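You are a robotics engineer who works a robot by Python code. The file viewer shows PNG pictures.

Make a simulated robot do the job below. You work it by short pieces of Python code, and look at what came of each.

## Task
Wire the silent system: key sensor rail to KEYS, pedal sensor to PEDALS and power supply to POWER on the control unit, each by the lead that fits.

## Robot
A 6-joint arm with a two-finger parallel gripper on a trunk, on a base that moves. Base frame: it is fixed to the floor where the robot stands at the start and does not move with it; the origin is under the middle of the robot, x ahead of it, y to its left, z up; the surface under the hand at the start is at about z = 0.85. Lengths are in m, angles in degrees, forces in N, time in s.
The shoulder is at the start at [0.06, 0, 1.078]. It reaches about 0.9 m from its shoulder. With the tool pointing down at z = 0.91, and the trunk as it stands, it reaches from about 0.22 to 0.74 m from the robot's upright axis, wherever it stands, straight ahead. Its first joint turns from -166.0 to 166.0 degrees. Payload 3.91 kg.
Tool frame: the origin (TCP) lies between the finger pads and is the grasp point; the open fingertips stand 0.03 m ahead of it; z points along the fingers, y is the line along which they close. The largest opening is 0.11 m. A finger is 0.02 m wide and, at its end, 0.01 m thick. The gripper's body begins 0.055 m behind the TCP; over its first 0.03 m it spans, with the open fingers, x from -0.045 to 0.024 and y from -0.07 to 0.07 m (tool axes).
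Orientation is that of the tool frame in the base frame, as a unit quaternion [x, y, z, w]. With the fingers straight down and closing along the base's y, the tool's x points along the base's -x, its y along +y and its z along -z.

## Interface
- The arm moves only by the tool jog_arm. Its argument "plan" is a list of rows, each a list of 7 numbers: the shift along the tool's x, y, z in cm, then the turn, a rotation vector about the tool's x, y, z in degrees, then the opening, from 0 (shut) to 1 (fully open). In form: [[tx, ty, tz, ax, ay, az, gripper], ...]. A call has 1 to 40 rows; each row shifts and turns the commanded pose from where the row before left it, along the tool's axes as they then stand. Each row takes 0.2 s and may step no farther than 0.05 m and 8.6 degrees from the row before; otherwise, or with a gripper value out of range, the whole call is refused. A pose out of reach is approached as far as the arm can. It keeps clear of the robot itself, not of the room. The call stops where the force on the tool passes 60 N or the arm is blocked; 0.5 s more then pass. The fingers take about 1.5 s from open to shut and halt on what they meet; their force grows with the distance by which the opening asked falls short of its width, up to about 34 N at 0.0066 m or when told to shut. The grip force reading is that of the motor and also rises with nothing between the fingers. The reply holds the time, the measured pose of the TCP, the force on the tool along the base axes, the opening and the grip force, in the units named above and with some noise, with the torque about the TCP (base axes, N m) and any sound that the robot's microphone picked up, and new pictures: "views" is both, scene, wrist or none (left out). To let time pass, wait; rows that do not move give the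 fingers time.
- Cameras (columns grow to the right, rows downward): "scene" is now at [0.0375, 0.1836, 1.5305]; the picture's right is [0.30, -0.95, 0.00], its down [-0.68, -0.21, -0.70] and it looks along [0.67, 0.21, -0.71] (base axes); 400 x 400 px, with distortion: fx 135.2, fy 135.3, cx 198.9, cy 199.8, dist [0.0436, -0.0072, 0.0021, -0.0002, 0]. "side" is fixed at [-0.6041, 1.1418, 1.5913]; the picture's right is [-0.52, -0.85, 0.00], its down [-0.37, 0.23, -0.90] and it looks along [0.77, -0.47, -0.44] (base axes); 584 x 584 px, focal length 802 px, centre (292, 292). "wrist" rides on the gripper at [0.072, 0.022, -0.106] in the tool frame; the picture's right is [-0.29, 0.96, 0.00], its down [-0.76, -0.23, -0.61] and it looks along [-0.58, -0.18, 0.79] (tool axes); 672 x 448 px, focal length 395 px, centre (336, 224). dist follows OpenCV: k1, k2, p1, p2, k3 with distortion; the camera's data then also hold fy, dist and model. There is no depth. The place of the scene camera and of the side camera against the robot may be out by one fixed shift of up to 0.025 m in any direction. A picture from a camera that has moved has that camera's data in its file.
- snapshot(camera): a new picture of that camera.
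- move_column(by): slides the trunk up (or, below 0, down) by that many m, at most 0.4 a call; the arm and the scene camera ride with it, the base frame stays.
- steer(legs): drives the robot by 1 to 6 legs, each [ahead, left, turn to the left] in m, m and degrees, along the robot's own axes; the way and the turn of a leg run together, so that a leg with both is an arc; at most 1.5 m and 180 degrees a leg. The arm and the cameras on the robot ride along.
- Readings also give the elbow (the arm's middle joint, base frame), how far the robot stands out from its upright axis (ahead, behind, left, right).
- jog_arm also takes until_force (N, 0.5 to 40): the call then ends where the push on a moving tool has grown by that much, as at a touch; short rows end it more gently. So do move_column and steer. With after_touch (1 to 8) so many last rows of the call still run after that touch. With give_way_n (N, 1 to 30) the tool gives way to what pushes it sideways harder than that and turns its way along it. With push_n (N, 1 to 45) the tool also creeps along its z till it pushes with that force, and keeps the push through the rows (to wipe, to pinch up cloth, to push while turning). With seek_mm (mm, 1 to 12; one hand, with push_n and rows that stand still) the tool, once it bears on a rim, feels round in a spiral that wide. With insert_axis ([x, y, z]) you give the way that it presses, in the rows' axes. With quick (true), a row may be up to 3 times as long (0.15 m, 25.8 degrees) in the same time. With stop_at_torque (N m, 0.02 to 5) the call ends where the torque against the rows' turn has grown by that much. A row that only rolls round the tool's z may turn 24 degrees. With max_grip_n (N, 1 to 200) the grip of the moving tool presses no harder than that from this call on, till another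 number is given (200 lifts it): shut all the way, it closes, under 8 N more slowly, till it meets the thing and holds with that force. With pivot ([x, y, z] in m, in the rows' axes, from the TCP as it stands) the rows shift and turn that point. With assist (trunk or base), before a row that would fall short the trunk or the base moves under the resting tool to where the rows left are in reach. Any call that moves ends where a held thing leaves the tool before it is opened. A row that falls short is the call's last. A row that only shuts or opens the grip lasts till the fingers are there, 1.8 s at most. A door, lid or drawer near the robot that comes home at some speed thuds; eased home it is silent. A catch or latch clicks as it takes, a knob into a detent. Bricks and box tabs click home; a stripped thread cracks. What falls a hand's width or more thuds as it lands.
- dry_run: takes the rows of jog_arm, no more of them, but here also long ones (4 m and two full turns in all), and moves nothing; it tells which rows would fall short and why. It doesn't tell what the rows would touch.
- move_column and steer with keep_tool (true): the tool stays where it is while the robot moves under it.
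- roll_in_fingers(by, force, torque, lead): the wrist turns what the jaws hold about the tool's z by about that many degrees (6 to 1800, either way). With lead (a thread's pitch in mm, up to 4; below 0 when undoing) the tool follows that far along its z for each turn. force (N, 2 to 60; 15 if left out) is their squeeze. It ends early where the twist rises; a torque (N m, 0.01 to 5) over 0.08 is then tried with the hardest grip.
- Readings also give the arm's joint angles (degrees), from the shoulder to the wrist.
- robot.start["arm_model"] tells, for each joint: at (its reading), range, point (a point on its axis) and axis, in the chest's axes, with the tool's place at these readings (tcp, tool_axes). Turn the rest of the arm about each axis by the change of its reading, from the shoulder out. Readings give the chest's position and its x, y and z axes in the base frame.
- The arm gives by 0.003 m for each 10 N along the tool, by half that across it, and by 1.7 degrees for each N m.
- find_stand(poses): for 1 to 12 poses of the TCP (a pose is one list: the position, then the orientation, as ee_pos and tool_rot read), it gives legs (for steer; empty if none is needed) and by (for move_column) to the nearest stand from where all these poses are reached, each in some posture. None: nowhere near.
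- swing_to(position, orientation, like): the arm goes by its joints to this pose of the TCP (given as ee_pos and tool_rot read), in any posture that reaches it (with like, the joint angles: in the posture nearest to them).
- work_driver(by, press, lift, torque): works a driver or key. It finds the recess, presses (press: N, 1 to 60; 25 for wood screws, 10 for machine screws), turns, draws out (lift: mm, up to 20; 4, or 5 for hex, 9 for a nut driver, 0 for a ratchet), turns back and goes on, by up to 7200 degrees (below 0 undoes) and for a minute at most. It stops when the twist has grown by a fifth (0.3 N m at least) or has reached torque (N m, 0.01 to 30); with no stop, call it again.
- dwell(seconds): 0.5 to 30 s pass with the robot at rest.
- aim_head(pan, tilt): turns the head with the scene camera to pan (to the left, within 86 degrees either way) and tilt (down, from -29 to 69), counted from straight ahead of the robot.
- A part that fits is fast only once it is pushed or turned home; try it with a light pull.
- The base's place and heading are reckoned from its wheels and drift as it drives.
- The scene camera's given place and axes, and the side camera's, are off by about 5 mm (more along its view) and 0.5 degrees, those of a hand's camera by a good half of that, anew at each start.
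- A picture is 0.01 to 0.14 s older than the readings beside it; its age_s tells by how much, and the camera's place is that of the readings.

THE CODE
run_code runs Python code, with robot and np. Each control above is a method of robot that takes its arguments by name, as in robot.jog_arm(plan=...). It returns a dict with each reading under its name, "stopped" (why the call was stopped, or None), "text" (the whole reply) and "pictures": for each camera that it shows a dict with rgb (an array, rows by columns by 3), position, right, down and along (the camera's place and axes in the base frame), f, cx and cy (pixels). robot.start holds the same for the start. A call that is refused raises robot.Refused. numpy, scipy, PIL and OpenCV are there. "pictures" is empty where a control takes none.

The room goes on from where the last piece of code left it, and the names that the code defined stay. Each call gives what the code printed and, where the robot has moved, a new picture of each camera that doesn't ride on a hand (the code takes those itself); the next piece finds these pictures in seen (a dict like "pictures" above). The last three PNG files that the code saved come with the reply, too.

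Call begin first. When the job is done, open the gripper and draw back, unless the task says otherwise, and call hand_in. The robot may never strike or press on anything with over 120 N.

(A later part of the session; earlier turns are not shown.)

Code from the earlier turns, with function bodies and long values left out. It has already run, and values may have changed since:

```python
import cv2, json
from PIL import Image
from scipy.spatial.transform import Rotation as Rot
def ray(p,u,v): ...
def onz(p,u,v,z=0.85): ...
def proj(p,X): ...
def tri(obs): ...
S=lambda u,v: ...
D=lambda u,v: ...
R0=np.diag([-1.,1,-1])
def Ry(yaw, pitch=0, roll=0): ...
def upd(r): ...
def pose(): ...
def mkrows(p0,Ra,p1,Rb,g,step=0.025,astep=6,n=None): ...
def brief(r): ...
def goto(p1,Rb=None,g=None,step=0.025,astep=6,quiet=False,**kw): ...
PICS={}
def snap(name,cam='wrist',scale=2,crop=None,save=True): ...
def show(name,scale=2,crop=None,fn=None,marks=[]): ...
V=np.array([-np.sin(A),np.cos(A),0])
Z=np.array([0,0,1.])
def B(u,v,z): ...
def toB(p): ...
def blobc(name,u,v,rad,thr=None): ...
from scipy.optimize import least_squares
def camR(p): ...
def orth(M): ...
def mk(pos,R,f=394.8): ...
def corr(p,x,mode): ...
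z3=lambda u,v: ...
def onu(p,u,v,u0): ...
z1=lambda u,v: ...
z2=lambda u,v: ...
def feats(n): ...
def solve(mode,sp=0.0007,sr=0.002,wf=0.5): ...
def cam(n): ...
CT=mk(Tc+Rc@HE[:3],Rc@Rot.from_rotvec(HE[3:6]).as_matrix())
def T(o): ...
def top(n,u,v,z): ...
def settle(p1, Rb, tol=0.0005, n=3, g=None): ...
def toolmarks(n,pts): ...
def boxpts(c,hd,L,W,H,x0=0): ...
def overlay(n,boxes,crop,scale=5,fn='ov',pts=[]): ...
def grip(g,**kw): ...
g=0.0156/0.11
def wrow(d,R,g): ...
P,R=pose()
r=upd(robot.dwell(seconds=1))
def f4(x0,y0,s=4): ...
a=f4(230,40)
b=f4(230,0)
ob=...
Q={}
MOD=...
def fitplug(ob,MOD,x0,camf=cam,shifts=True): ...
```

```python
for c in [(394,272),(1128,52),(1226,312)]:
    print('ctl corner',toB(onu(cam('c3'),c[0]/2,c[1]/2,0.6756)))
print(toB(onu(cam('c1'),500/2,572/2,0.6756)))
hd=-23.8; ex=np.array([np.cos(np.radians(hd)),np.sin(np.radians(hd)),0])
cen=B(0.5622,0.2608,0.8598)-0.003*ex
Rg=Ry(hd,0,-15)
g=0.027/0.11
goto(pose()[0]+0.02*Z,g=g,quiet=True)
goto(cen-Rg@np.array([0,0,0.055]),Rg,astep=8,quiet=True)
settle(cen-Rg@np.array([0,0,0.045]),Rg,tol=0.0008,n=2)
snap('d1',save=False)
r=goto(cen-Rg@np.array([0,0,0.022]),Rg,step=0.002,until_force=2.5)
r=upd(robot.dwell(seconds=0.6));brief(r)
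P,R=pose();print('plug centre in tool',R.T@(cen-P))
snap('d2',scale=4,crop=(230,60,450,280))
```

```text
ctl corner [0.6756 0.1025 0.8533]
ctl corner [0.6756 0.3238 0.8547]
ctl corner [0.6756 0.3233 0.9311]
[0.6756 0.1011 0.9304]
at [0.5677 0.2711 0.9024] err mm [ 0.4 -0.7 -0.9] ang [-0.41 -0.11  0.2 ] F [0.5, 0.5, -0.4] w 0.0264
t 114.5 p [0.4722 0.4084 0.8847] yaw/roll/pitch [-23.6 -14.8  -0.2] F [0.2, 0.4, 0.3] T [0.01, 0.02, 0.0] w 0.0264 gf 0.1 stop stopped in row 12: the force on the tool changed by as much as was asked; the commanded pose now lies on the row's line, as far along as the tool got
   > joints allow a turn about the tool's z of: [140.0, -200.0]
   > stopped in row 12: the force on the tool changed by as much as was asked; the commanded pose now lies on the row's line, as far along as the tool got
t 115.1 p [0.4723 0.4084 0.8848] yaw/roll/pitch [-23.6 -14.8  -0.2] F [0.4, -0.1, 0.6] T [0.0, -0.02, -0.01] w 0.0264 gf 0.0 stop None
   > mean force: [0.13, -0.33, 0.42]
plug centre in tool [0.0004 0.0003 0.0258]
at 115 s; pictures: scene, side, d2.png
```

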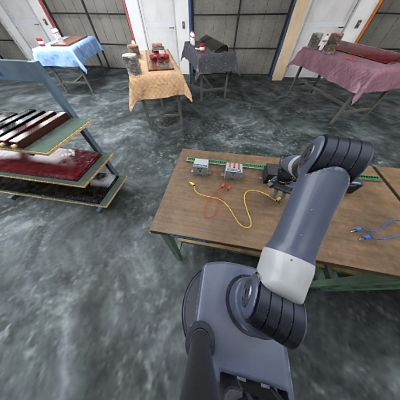

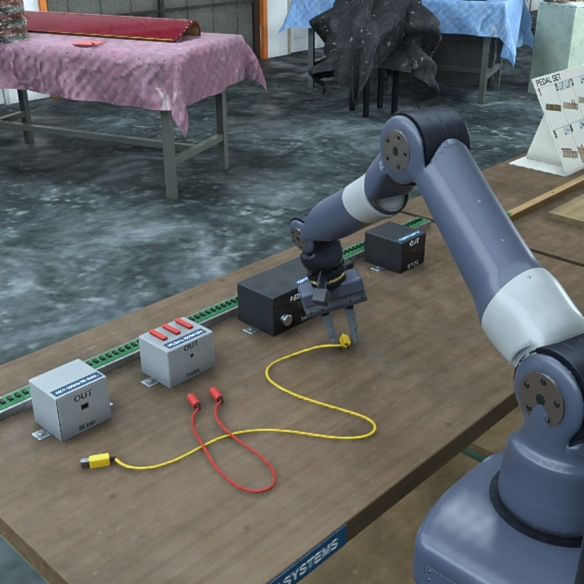

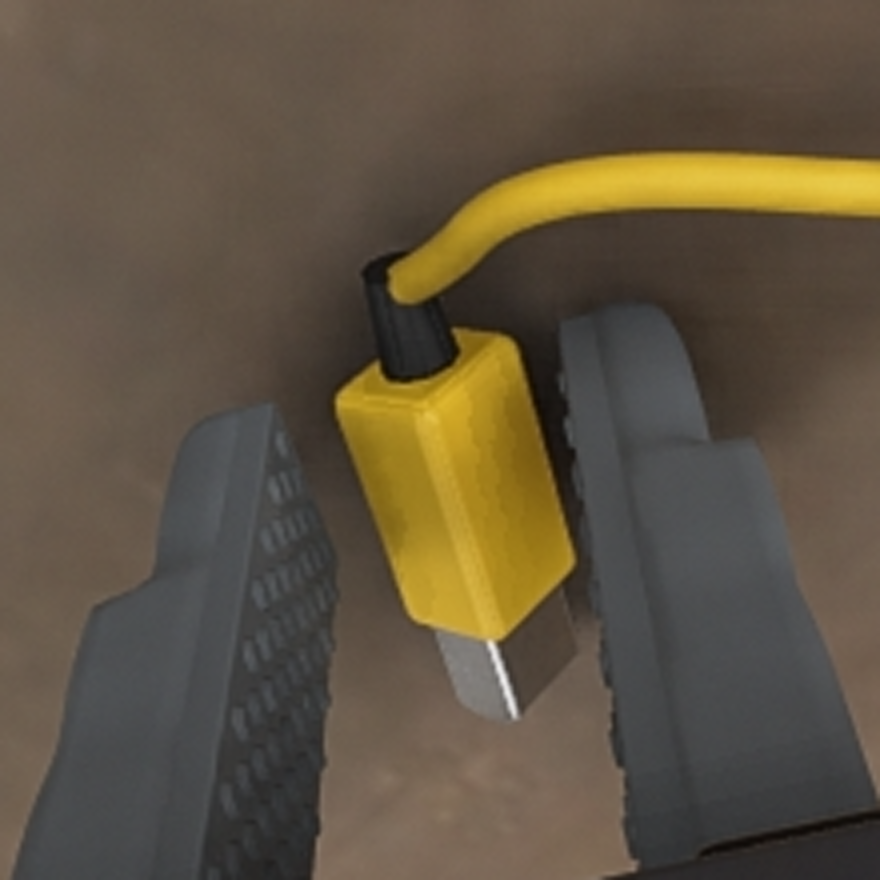

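```python
grip(0.0,max_grip_n=6)
r=upd(robot.dwell(seconds=1));brief(r)
snap('d3',scale=4,crop=(230,60,450,280))
```

```text
t 116.4 p [0.4717 0.4088 0.8849] yaw/roll/pitch [-23.8 -14.9  -0.3] F [-0.1, 1.4, -0.8] T [0.03, -0.01, 0.0] w 0.0191 gf 7.1 stop None
   > mean force: [0.04, -0.33, -0.04]
   > joints allow a turn about the tool's z of: [140.0, -200.0]
t 117.4 p [0.4717 0.4088 0.8849] yaw/roll/pitch [-23.8 -14.9  -0.3] F [0.9, 0.2, 0.5] T [0.02, 0.0, 0.03] w 0.0191 gf 7.5 stop None
   > mean force: [-0.18, -0.26, 0.08]
at 117 s; pictures: scene, side, d3.png
```

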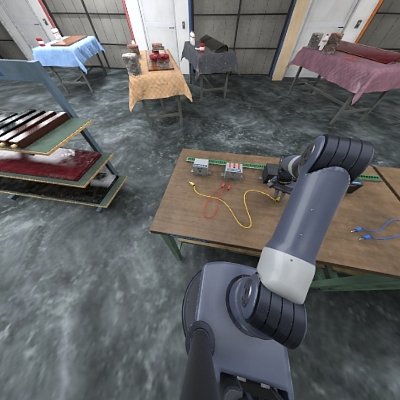

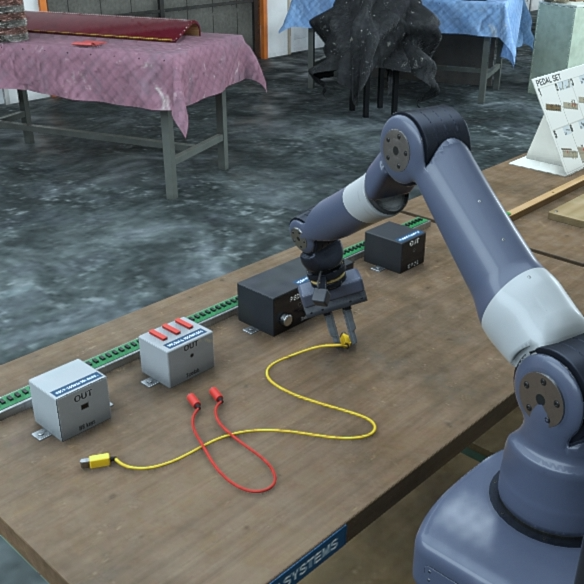

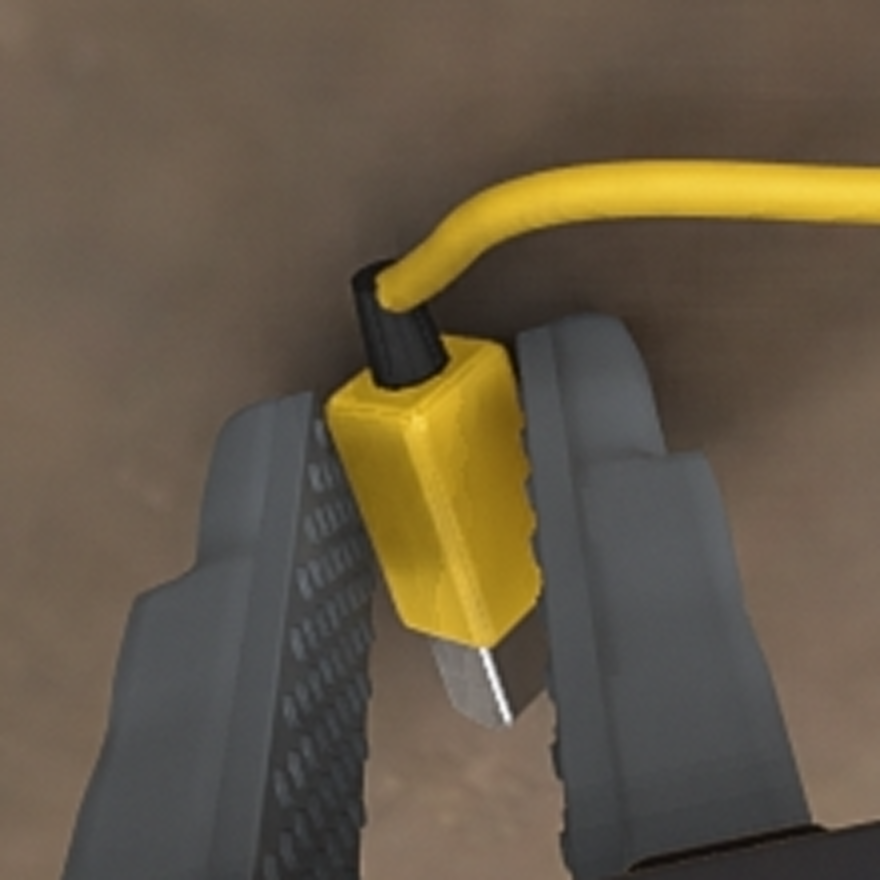

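```python
P,R=pose()
goto(P+0.03*Z,step=0.01,quiet=True)
goto(B(0.57,0.25,0.93),Ry(15.5,0,0),step=0.01)
upd(robot.dwell(seconds=1))
snap('d4',save=False)
MOD={'rr':(-12.6,-5.9,6.9),'rl':(-12.6,5.9,6.9),'fl':(12.6,5.9,6.9),'fr':(12.6,-5.9,6.9),'tl':(22.5,3.85,5.75),'tr':(22.5,-3.85,5.75),'tb':(22.5,3.85,-5.75),'rel':(-23.5,0,0),'rb':(-12.6,5.9,-6.9),'fb':(12.6,5.9,-6.9)}
a=f4(230,60)
ob2={k:list(v) for k,v in ob.items()}; ob2['tb']=[]
for k,c in {'rr':(337,402),'rl':(428,413),'rb':(513,340),'fl':(497,638),'fr':(408,620),'fb':(576,565),'tl':(519,718),'tr':(458,700),'tb':(577,653),'rel':(385,268)}.items(): ob2[k].append(('d2',a(*c)))
c1,e1=fitplug(ob2,MOD,np.r_[B(.56,.26,.86),-20,0,35])
def plugwire(c,R):
    bx=lambda x0,x1,w,h:[c+R@np.array([x,j*w/2,k*h/2])/1000 for x in(x0,x1) for j in(-1,1) for k in(-1,1)]
    return [bx(-12.6,12.6,11.8,13.8),bx(13,22.5,7.7,11.5),bx(22.5,25,3,11.5)]
Rp=Rot.from_euler('ZYX',e1,degrees=True).as_matrix()
overlay('t9',plugwire(c1,Rp),(240,60,400,150),7,'ov')
overlay('d2',plugwire(c1,Rp),(290,110,400,250),7,'ov2')
show('d4',7,(290,110,400,260))
```

```text
t 120.4 p [0.4834 0.3928 0.9296] yaw/roll/pitch [15.4  0.1  0.5] F [-1.2, 0.5, 0.8] T [0.05, 0.02, 0.01] w 0.0191 gf 7.0 stop None
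   > joints allow a turn about the tool's z of: [190.0, -150.0]
centre [0.562  0.261  0.8611] yaw,pitch(down),roll [-24.0886  -1.9279  23.3898] rms 1.174533026121419
at 121 s; pictures: scene, side, ov.png, ov2.png, d4.png
```

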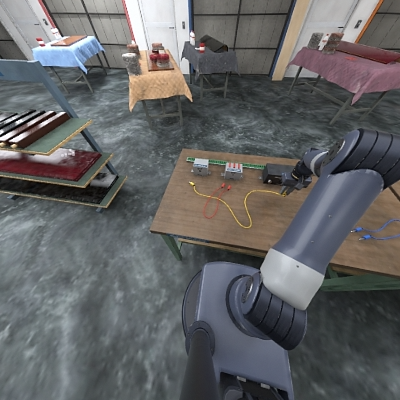

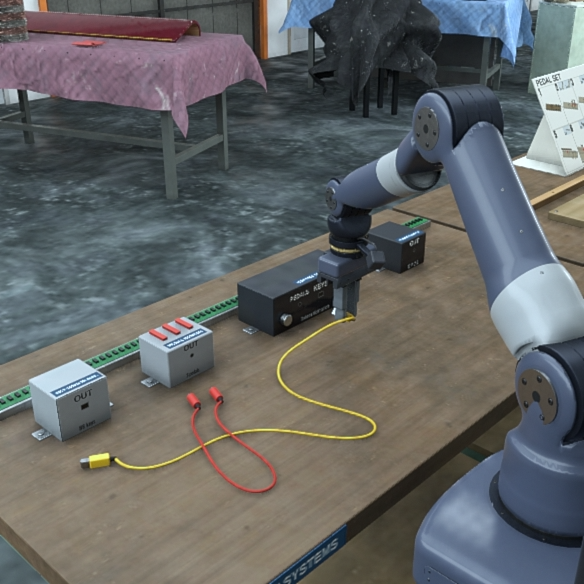

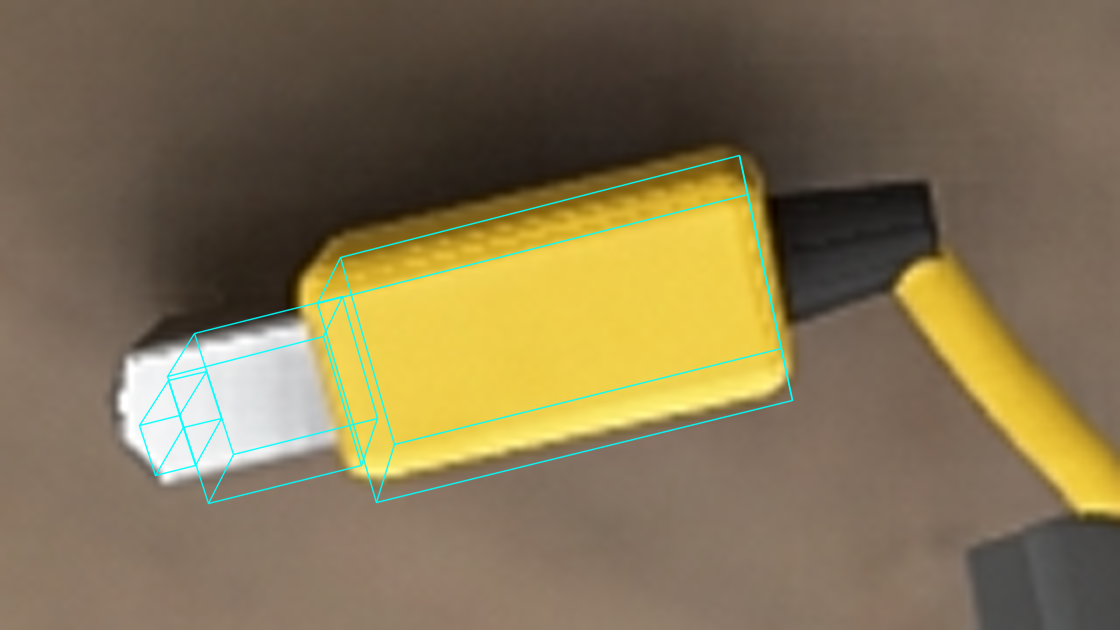

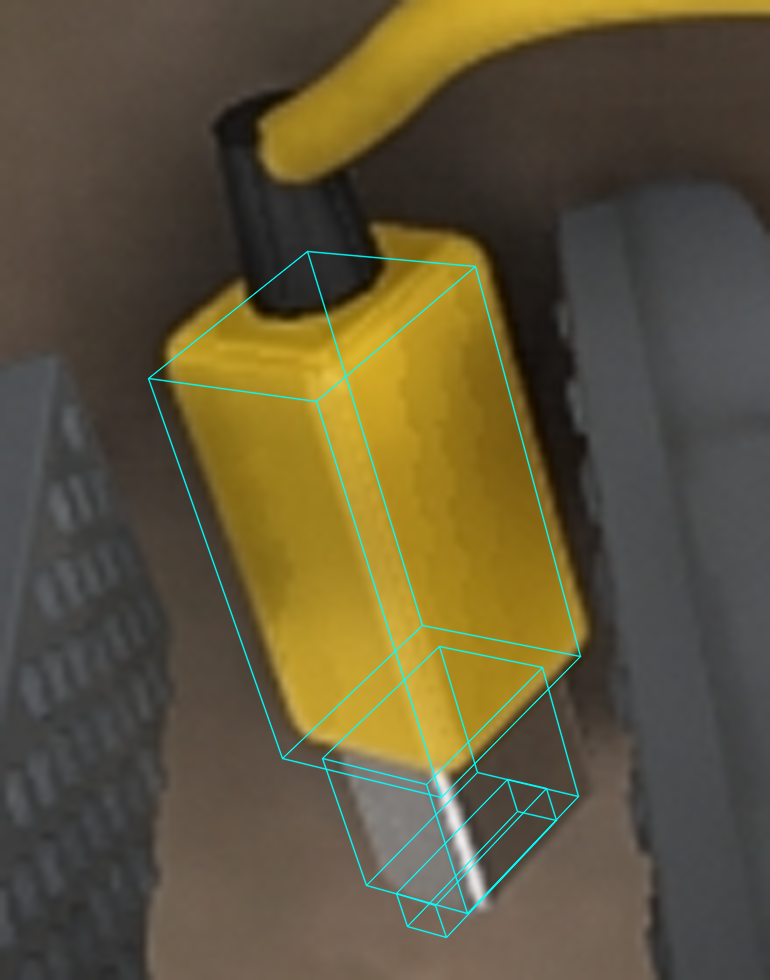

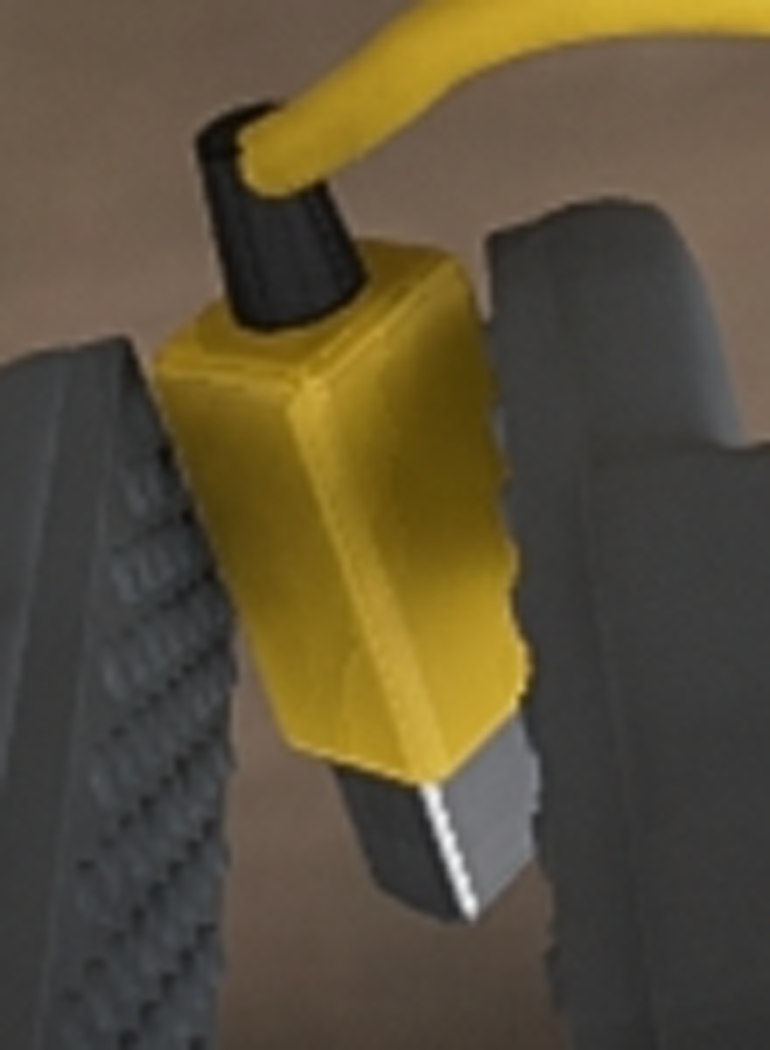

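```python
goto(B(0.55,0.27,0.95),Ry(55,0,-26),step=0.01)
upd(robot.dwell(seconds=0.5))
p=snap('s4','side',save=False)
P,R=pose()
c=proj(p,P); print(c, R[:,1], (p['position']-P)/np.linalg.norm(p['position']-P))
x0,y0=int(c[0])-70,int(c[1])-120
im=cv2.resize(np.ascontiguousarray(p['rgb'][y0:y0+160,x0:x0+150]),None,fx=7,fy=7,interpolation=cv2.INTER_CUBIC)
print('mm per px',np.linalg.norm(p['position']-P)/802*1000/7)
Image.fromarray(im).save('prof.png')
```

```text
t 123.5 p [0.457  0.4071 0.9519] yaw/roll/pitch [ 55.2 -25.8  -0.1] F [0.5, -0.2, 0.0] T [-0.01, 0.02, -0.02] w 0.0191 gf 7.8 stop None
   > joints allow a turn about the tool's z of: [200.0, -140.0]
[333.379  299.0929] [-0.7398  0.5133 -0.435 ] [-0.7367  0.5101  0.444 ]
mm per px 0.2565551182645723
at 124 s; pictures: scene, side, prof.png
```

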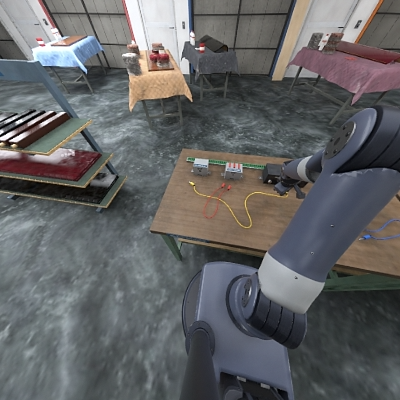

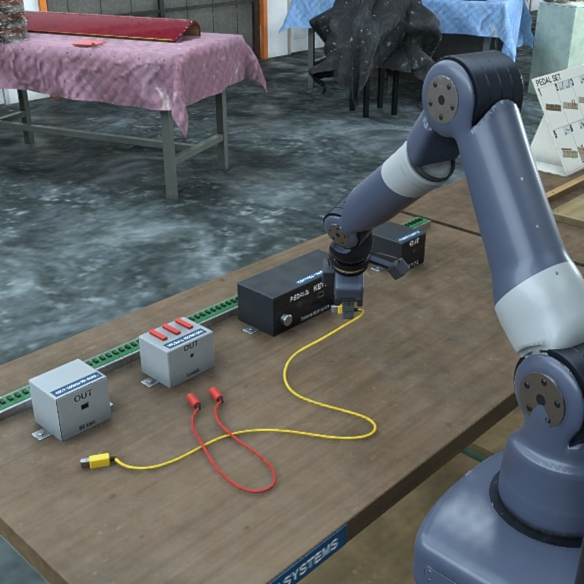

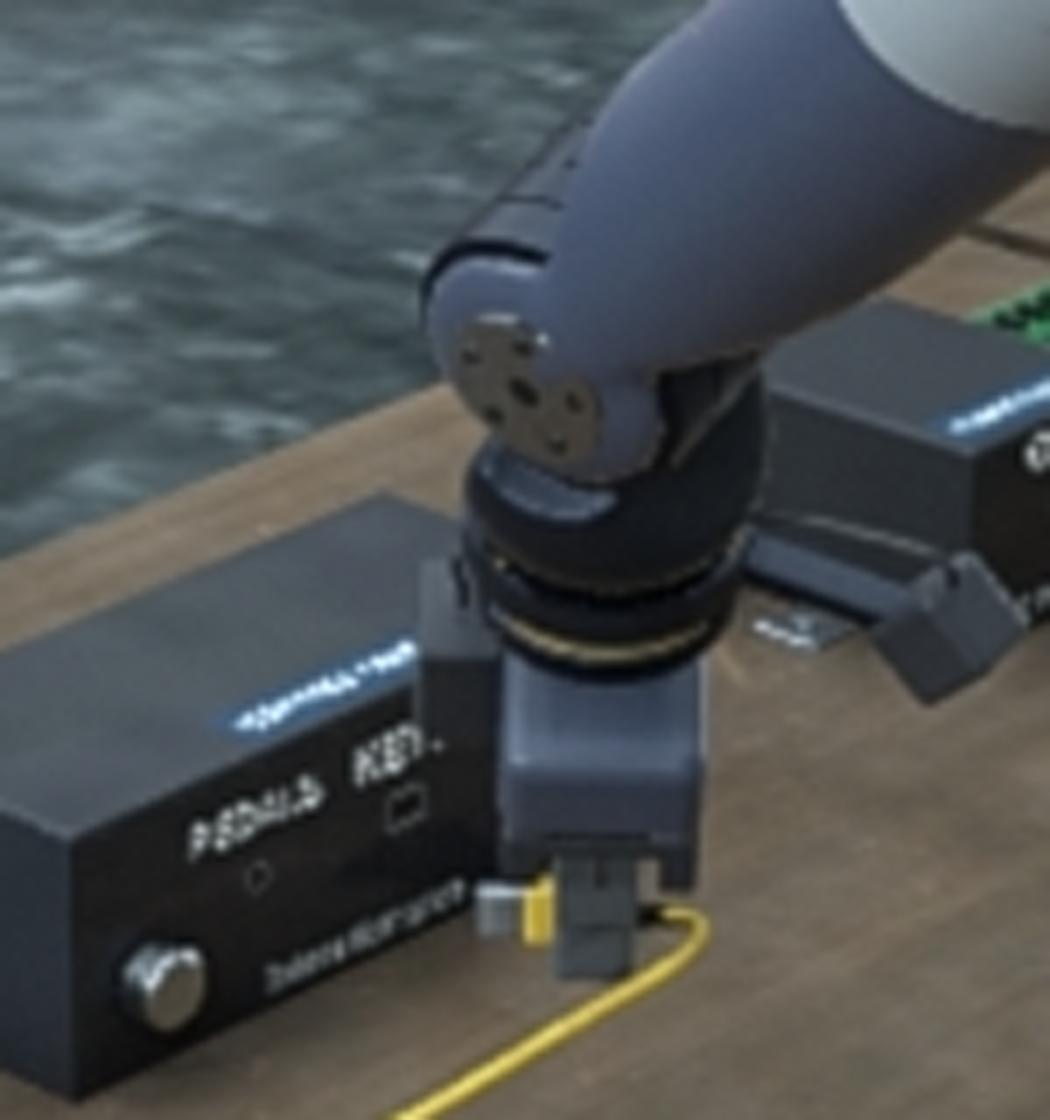

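```python
goto(B(0.55,0.27,0.95),Ry(55,0,26),step=0.01)
upd(robot.dwell(seconds=0.5))
p=snap('s5','side',save=False)
P,R=pose()
c=proj(p,P)
x0,y0=int(c[0])-70,int(c[1])-120
Image.fromarray(cv2.resize(np.ascontiguousarray(p['rgb'][y0:y0+160,x0:x0+150]),None,fx=7,fy=7,interpolation=cv2.INTER_CUBIC)).save('prof.png')
goto(B(0.56,0.26,0.94),Ry(15.5,0,51),step=0.01)
upd(robot.dwell(seconds=1))
snap('d5',save=False); show('d5',2)
```

```text
t 126.1 p [0.4603 0.4071 0.9474] yaw/roll/pitch [55.  25.8  0.3] F [0.0, -0.4, -0.5] T [-0.02, -0.01, 0.04] w 0.0191 gf 7.2 stop None
   > joints allow a turn about the tool's z of: [230.0, -100.0]
t 128.5 p [0.4694 0.4004 0.9414] yaw/roll/pitch [15.2 50.9 -0.4] F [-0.1, 0.2, -0.8] T [0.0, -0.02, -0.02] w 0.019 gf 7.0 stop None
   > joints allow a turn about the tool's z of: [210.0, -130.0]
at 129 s; pictures: scene, side, prof.png, d5.png
```

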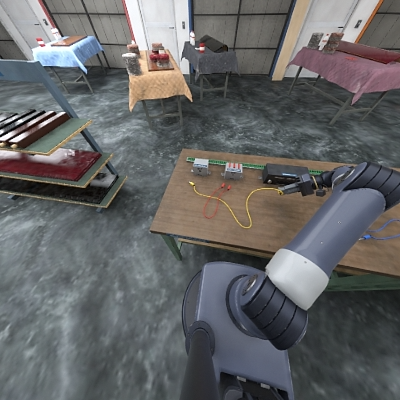

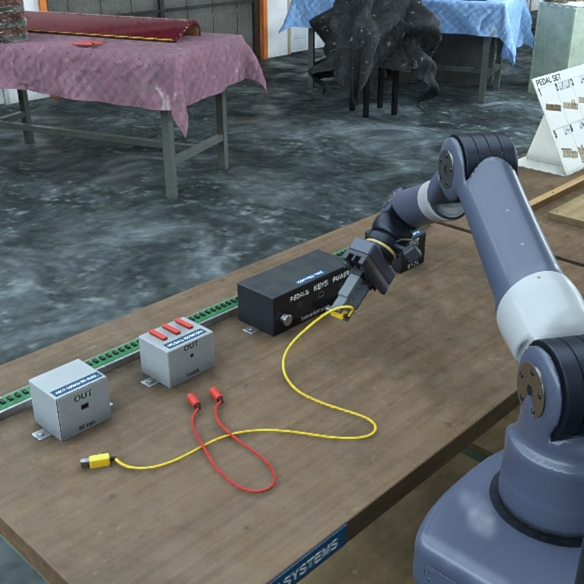

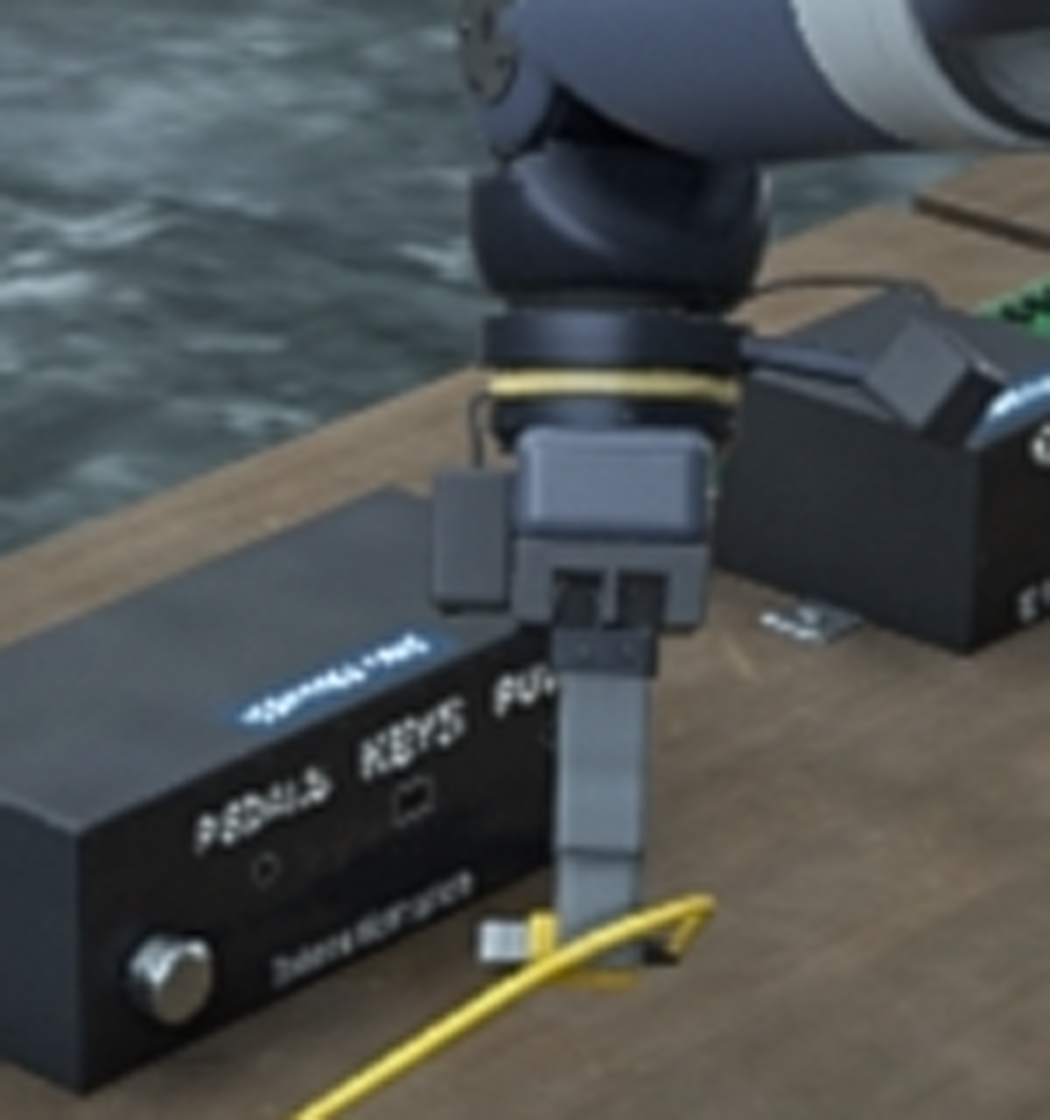

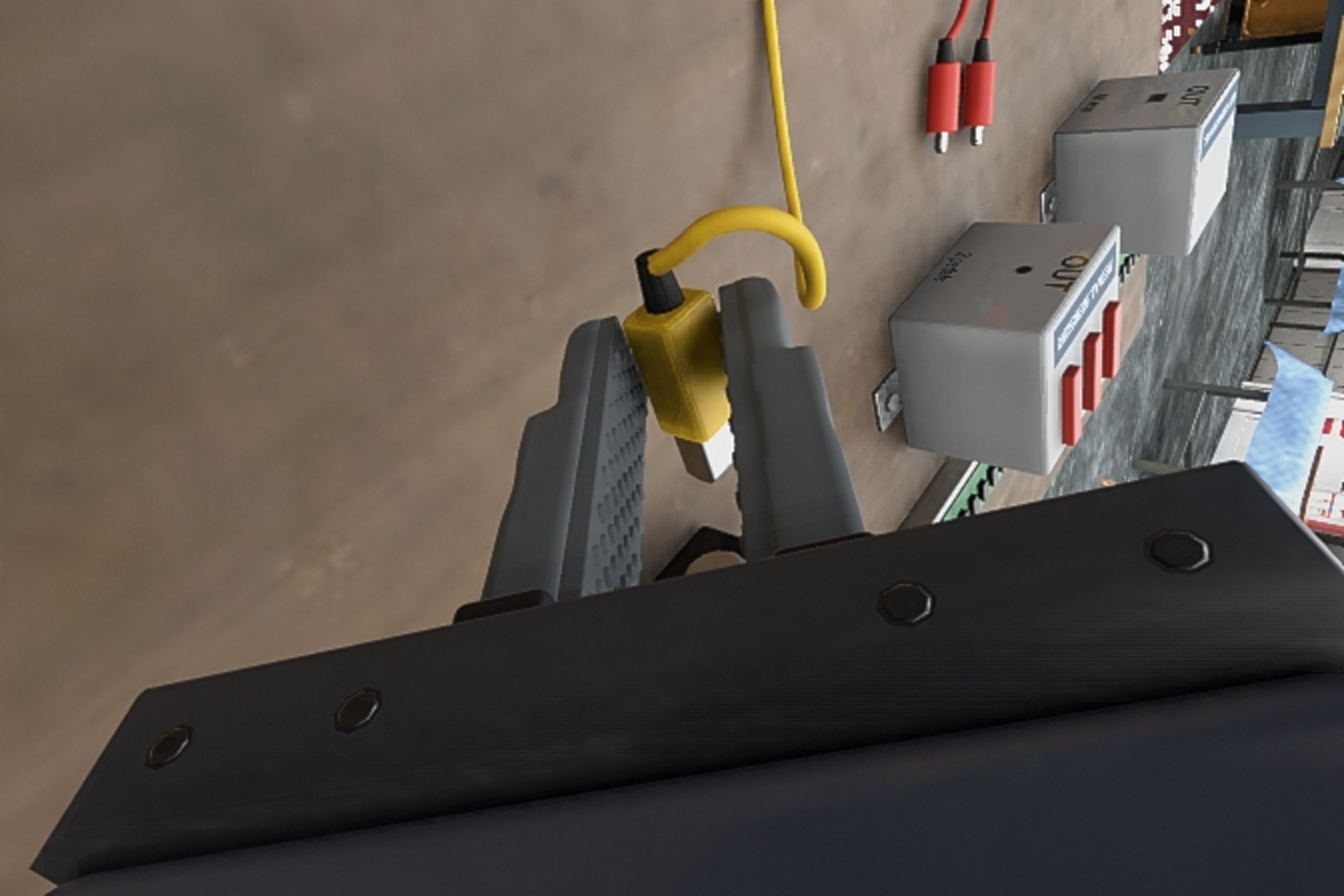

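```python
grip(0.0,max_grip_n=22)
Ri=Ry(15.5,0,51)
pc=np.array([-0.004,0,0.025])   # plug centre in tool (first guess)
goto(B(0.6756-0.025-0.03,0.1984,0.895)-Ri@pc,Ri,step=0.01)
upd(robot.dwell(seconds=1))
snap('i1',save=False); show('i1',2); show('i1',7,(290,110,400,260),fn='z1')
snap('s6','side',scale=6,crop=(260,220,420,380))
```

```text
t 130.1 p [0.4702 0.4008 0.9409] yaw/roll/pitch [15.3 50.7 -0.4] F [-0.5, -0.6, 0.1] T [-0.02, 0.03, -0.02] w 0.0184 gf 19.1 stop None
   > mean force: [-0.05, -0.04, 0.33]
   > joints allow a turn about the tool's z of: [210.0, -130.0]
t 132.5 p [0.5348 0.3454 0.9123] yaw/roll/pitch [15.  50.9 -0.1] F [0.0, -0.4, 0.8] T [0.01, -0.02, -0.01] w 0.0184 gf 19.0 stop None
   > out of reach, approached as far as the arm can: row 10 (row 10: joint 3, 5 at its end (1 is at the shoulder); short by 0.004 m and 0.0 degrees)
   > joints allow a turn about the tool's z of: [200.0, -140.0]
at 134 s; pictures: scene, side, i1.png, z1.png, s6.png
```

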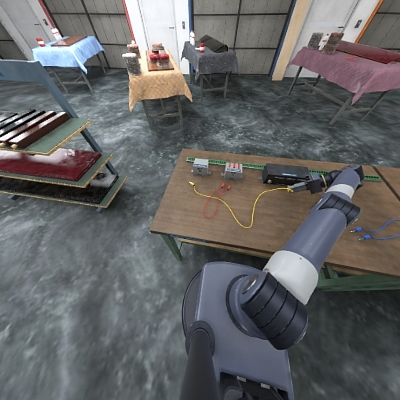

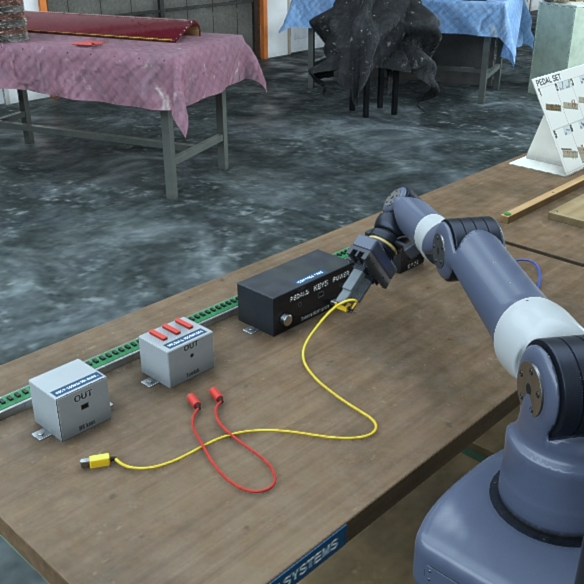

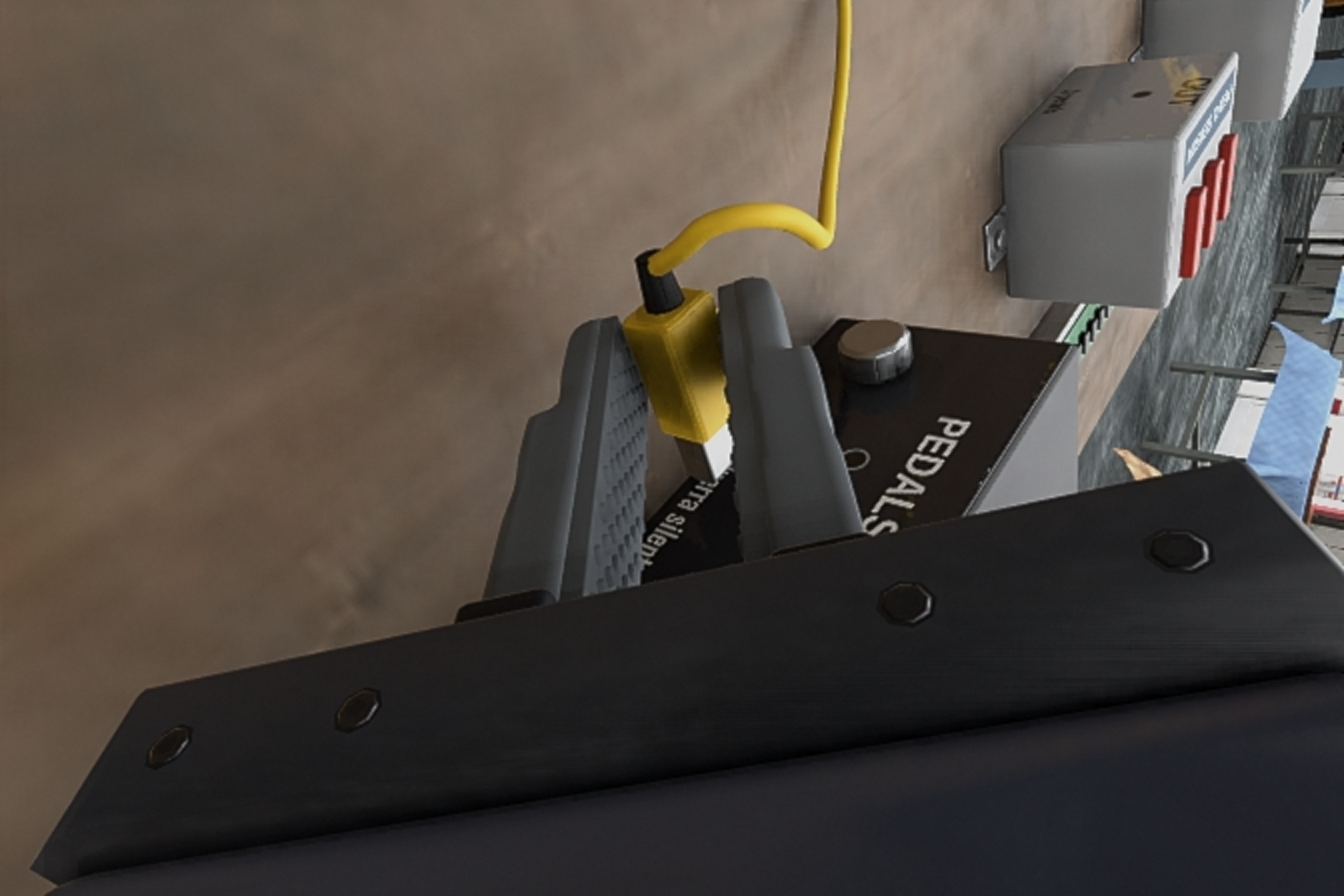

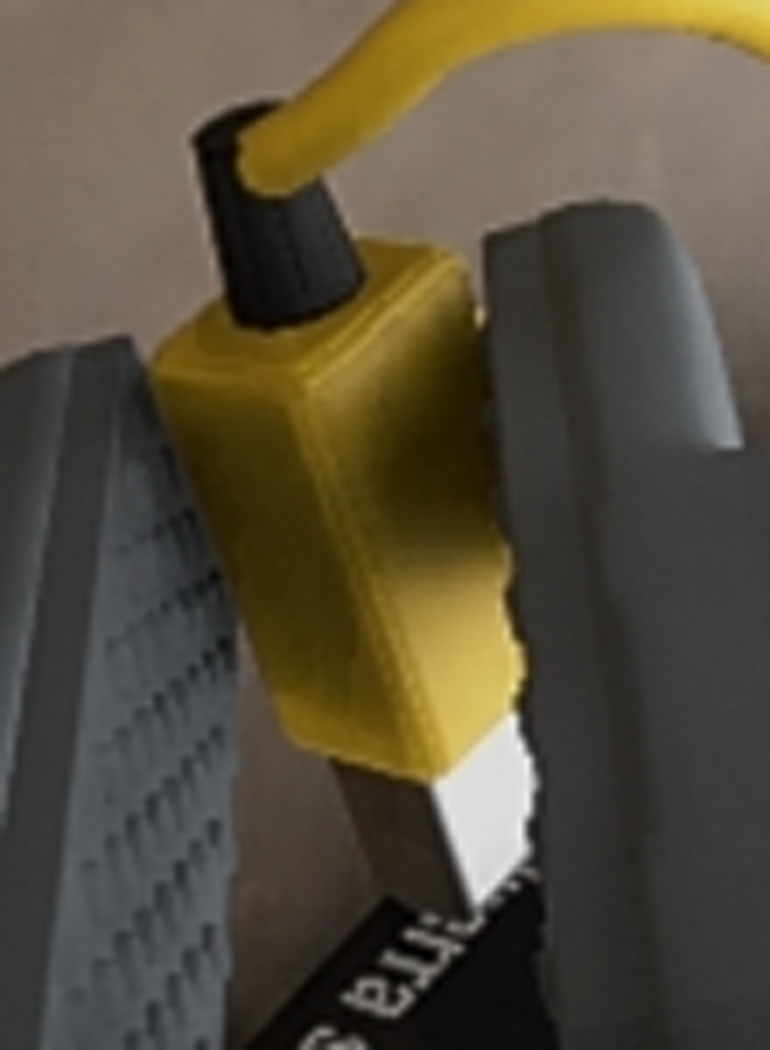

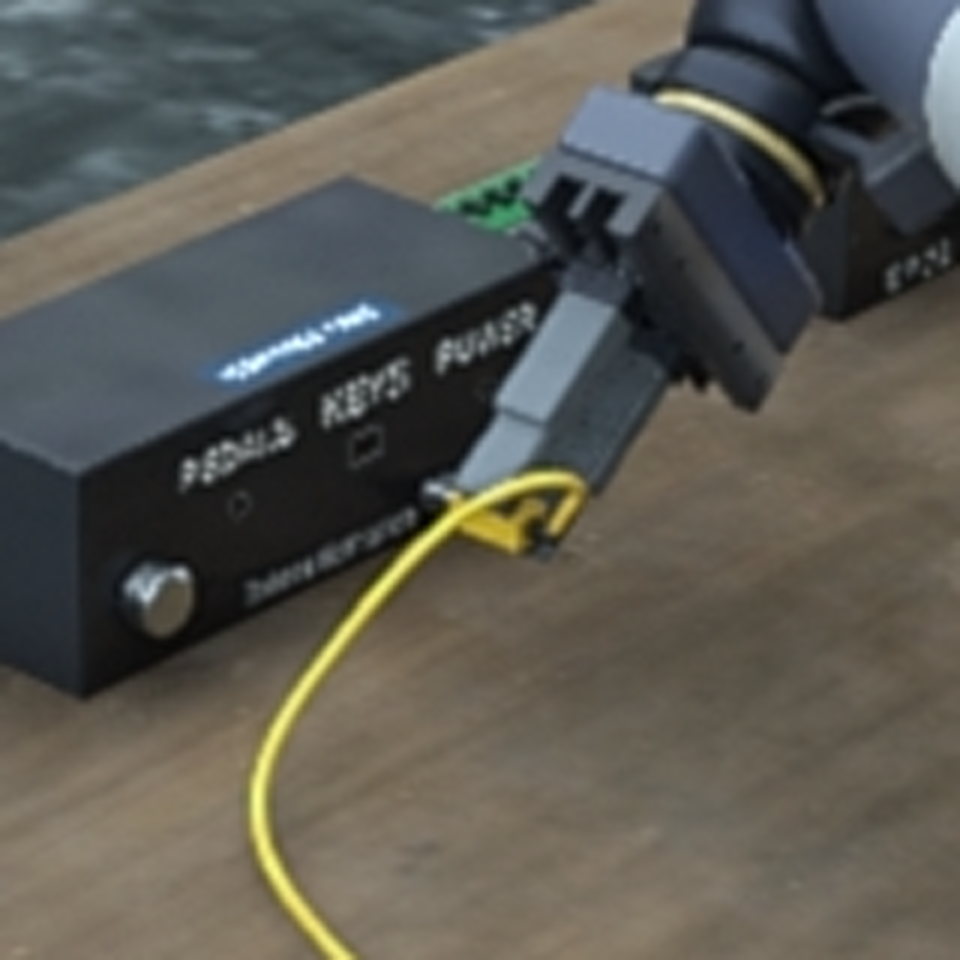

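```python
goto(B(0.57,0.22,0.91)-Ri@pc,Ri,step=0.01)
r=upd(robot.steer(legs=[[0,-0.33,0]],keep_tool=True)); print(r['text'])
```

```text
t 135.0 p [0.4925 0.3443 0.926 ] yaw/roll/pitch [15.6 51.1  0. ] F [0.6, -0.9, -0.6] T [0.04, -0.02, -0.01] w 0.0184 gf 18.6 stop None
   > joints allow a turn about the tool's z of: [210.0, -130.0]
time_s: 142.0
ee_pos: [0.4897, 0.3467, 0.926]
tool_rot: [-0.122, 0.895, 0.426, -0.058]
wrist_force: [0.5, 0.6, 0.5]
wrist_torque: [-0.01, -0.04, 0.03]
grip_width: 0.0184
grasp_force: 19.0
joint angles: [9.0, 57.0, 0.0, 74.3, 53.9, 71.4, -38.7]
elbow: [0.3052, 0.1682, 1.3019]
trunk travel left (down, up): [-0.518, 0.072]
robot x, y, heading: [-0.044, 0.1235, 15.0]
stands out: [0.631, 0.296, 0.296, 0.296]
chest position: [-0.0436, 0.1253, 1.0777]
chest axes: [[0.9661, 0.2581, -0.0011], [-0.2581, 0.9661, -0.0002], [0.001, 0.0005, 1.0]]
head pan, tilt: [10.1, 55.0]
at 142 s; pictures: scene, side
```

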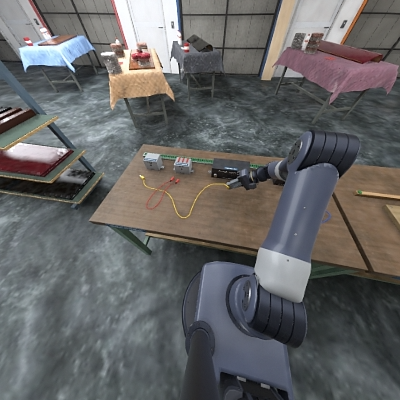

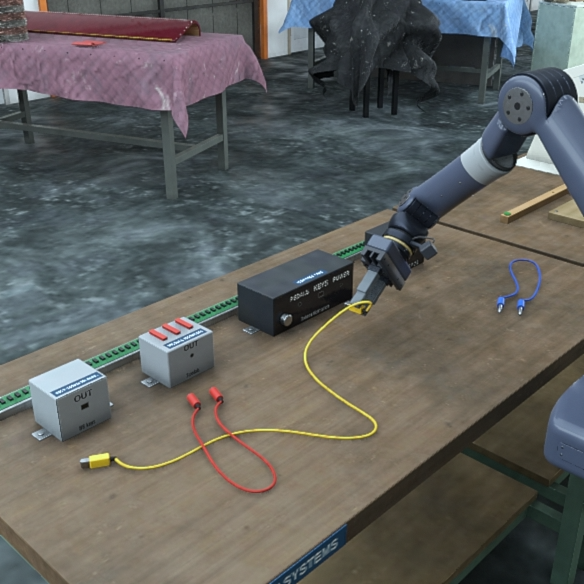

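```python
def view(name,pb,R,pc=pc):
    goto(B(*pb)-R@pc,R,step=0.012,quiet=True); upd(robot.dwell(seconds=0.6)); snap(name,save=False)
def mosaic(ns,fn='m'):
    ims=[PICS[n]['rgb'] for n in ns]
    while len(ims)%2: ims.append(np.zeros_like(ims[0]))
    Image.fromarray(np.vstack([np.hstack(ims[i:i+2]) for i in range(0,len(ims),2)])).save(fn+'.png')
view('j1',(0.605,0.15,0.905),Ri)
view('j2',(0.605,0.20,0.945),Ri)
view('j3',(0.605,0.245,0.94),Ry(15.5,0,0))
view('j4',(0.605,0.16,0.94),Ry(15.5,0,0))
mosaic(['j1','j2','j3','j4'])
```

```text
at 152 s; pictures: scene, side, m.png
```

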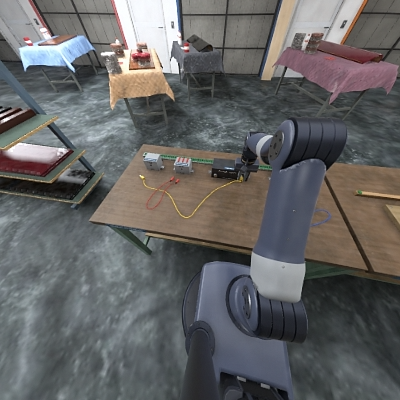

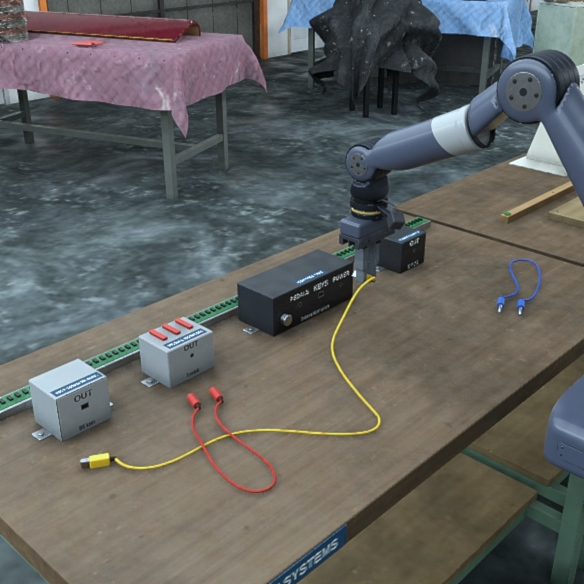

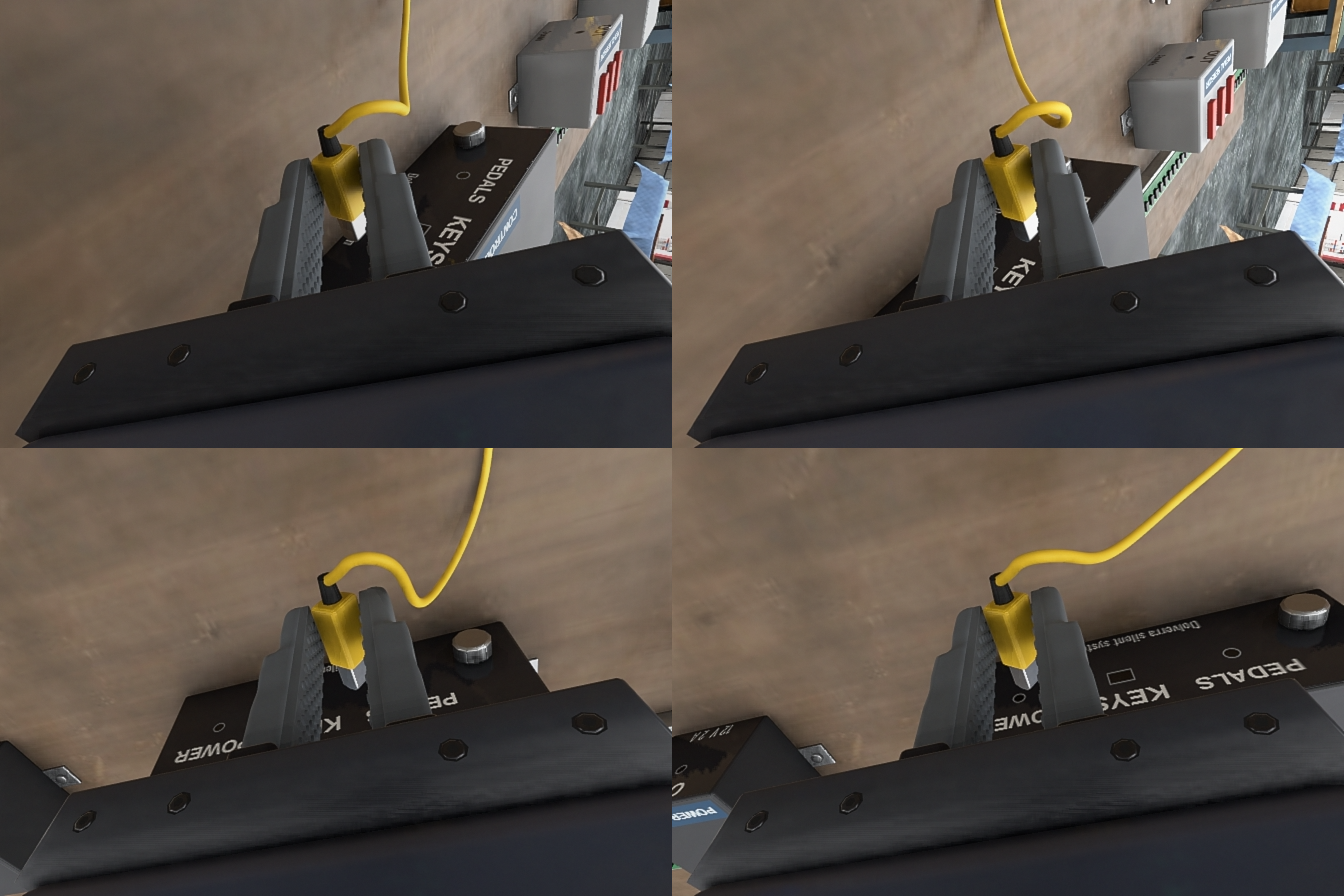

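```python
def fitunit(obs,x0=(0.676,0.198,0.895,0)):
    off={'pow':-0.0592,'key':0,'ped':0.059}
    def P(x,k): return B(x[0]-off[k]*np.sin(x[3]),x[1]+off[k]*np.cos(x[3]),x[2])
    s=least_squares(lambda x:np.r_[np.concatenate([proj(cam(n),P(x,k))-c for n,k,c in obs]),(x[2]-0.895)/0.002],x0,x_scale=0.001)
    print('KEYS',s.x[:3],'yaw',np.degrees(s.x[3]),np.round(s.fun,1)); return s.x
obs=[('j1','ped',blobc('j1',464,175,9)),('j3','pow',blobc('j3',219,279,9)),('j4','pow',blobc('j4',347,250,8)),('j4','key',blobc('j4',449.5,228,15)),('j4','ped',blobc('j4',560,205,12))]
print(obs)
xu=fitunit(obs)
for n,k,c in obs: print(n,k,toB(onz(cam(n),*c,0.895)))
a=f4(290,110,7)
inh={'rr':(158,372),'rl':(303,390),'rb':(462,258),'fl':(435,778),'fr':(287,740),'tl':(476,920),'tr':(378,885),'rel':(248,130)}
def fithand(inh,x0):
    def res(x):
        R=R0@Rot.from_euler('ZYX',x[3:6],degrees=True).as_matrix()
        o=[proj(CT,x[:3]+R@np.array(MOD[k])/1000)-c for k,c in inh.items()]
        return np.r_[np.concatenate(o),x[1]/0.0007,x[3]/1.0,(x[2]-x0[2])/0.002]
    s=least_squares(res,x0,x_scale=[.001]*3+[1]*3)
    print('in hand',s.x,np.round(s.fun,1)); return s.x
xh=fithand({k:np.array(a(*c)) for k,c in inh.items()},[-0.004,0,0.025,0,0,39])
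show('j4',7,(290,110,400,260),fn='z1')
```

```text
[('j1', 'ped', (np.float64(463.27364938345966), np.float64(175.49854021315397))), ('j3', 'pow', (np.float64(219.1330019683262), np.float64(279.44360926016213))), ('j4', 'pow', (np.float64(347.1692083014221), np.float64(250.16151206619514))), ('j4', 'key', (np.float64(448.7597949127713), np.float64(228.61399653748833))), ('j4', 'ped', (np.float64(559.8676383389759), np.float64(205.05792257225377)))]
KEYS [0.6752 0.2008 0.8949] yaw -0.5728190845341361 [ 0.5 -0.3  0.6 -0.4 -0.3  0.1 -0.2  0.1 -0.3  0.2 -0. ]
j1 ped [0.6756 0.259  0.895 ]
j3 pow [0.6748 0.1411 0.895 ]
j4 pow [0.6746 0.1418 0.895 ]
j4 key [0.6751 0.2009 0.895 ]
j4 ped [0.6757 0.2599 0.895 ]
in hand [-0.0042 -0.0002  0.0272  0.4298 -4.5878 41.2048] [-1.2 -0.3 -0.  -0.4  1.3  0.4  0.5  1.5  0.5  1.7 -0.6 -1.7 -0.2 -0.5 -0.2 -0.6 -0.3  0.4  1.1]
at 152 s; pictures: z1.png
```

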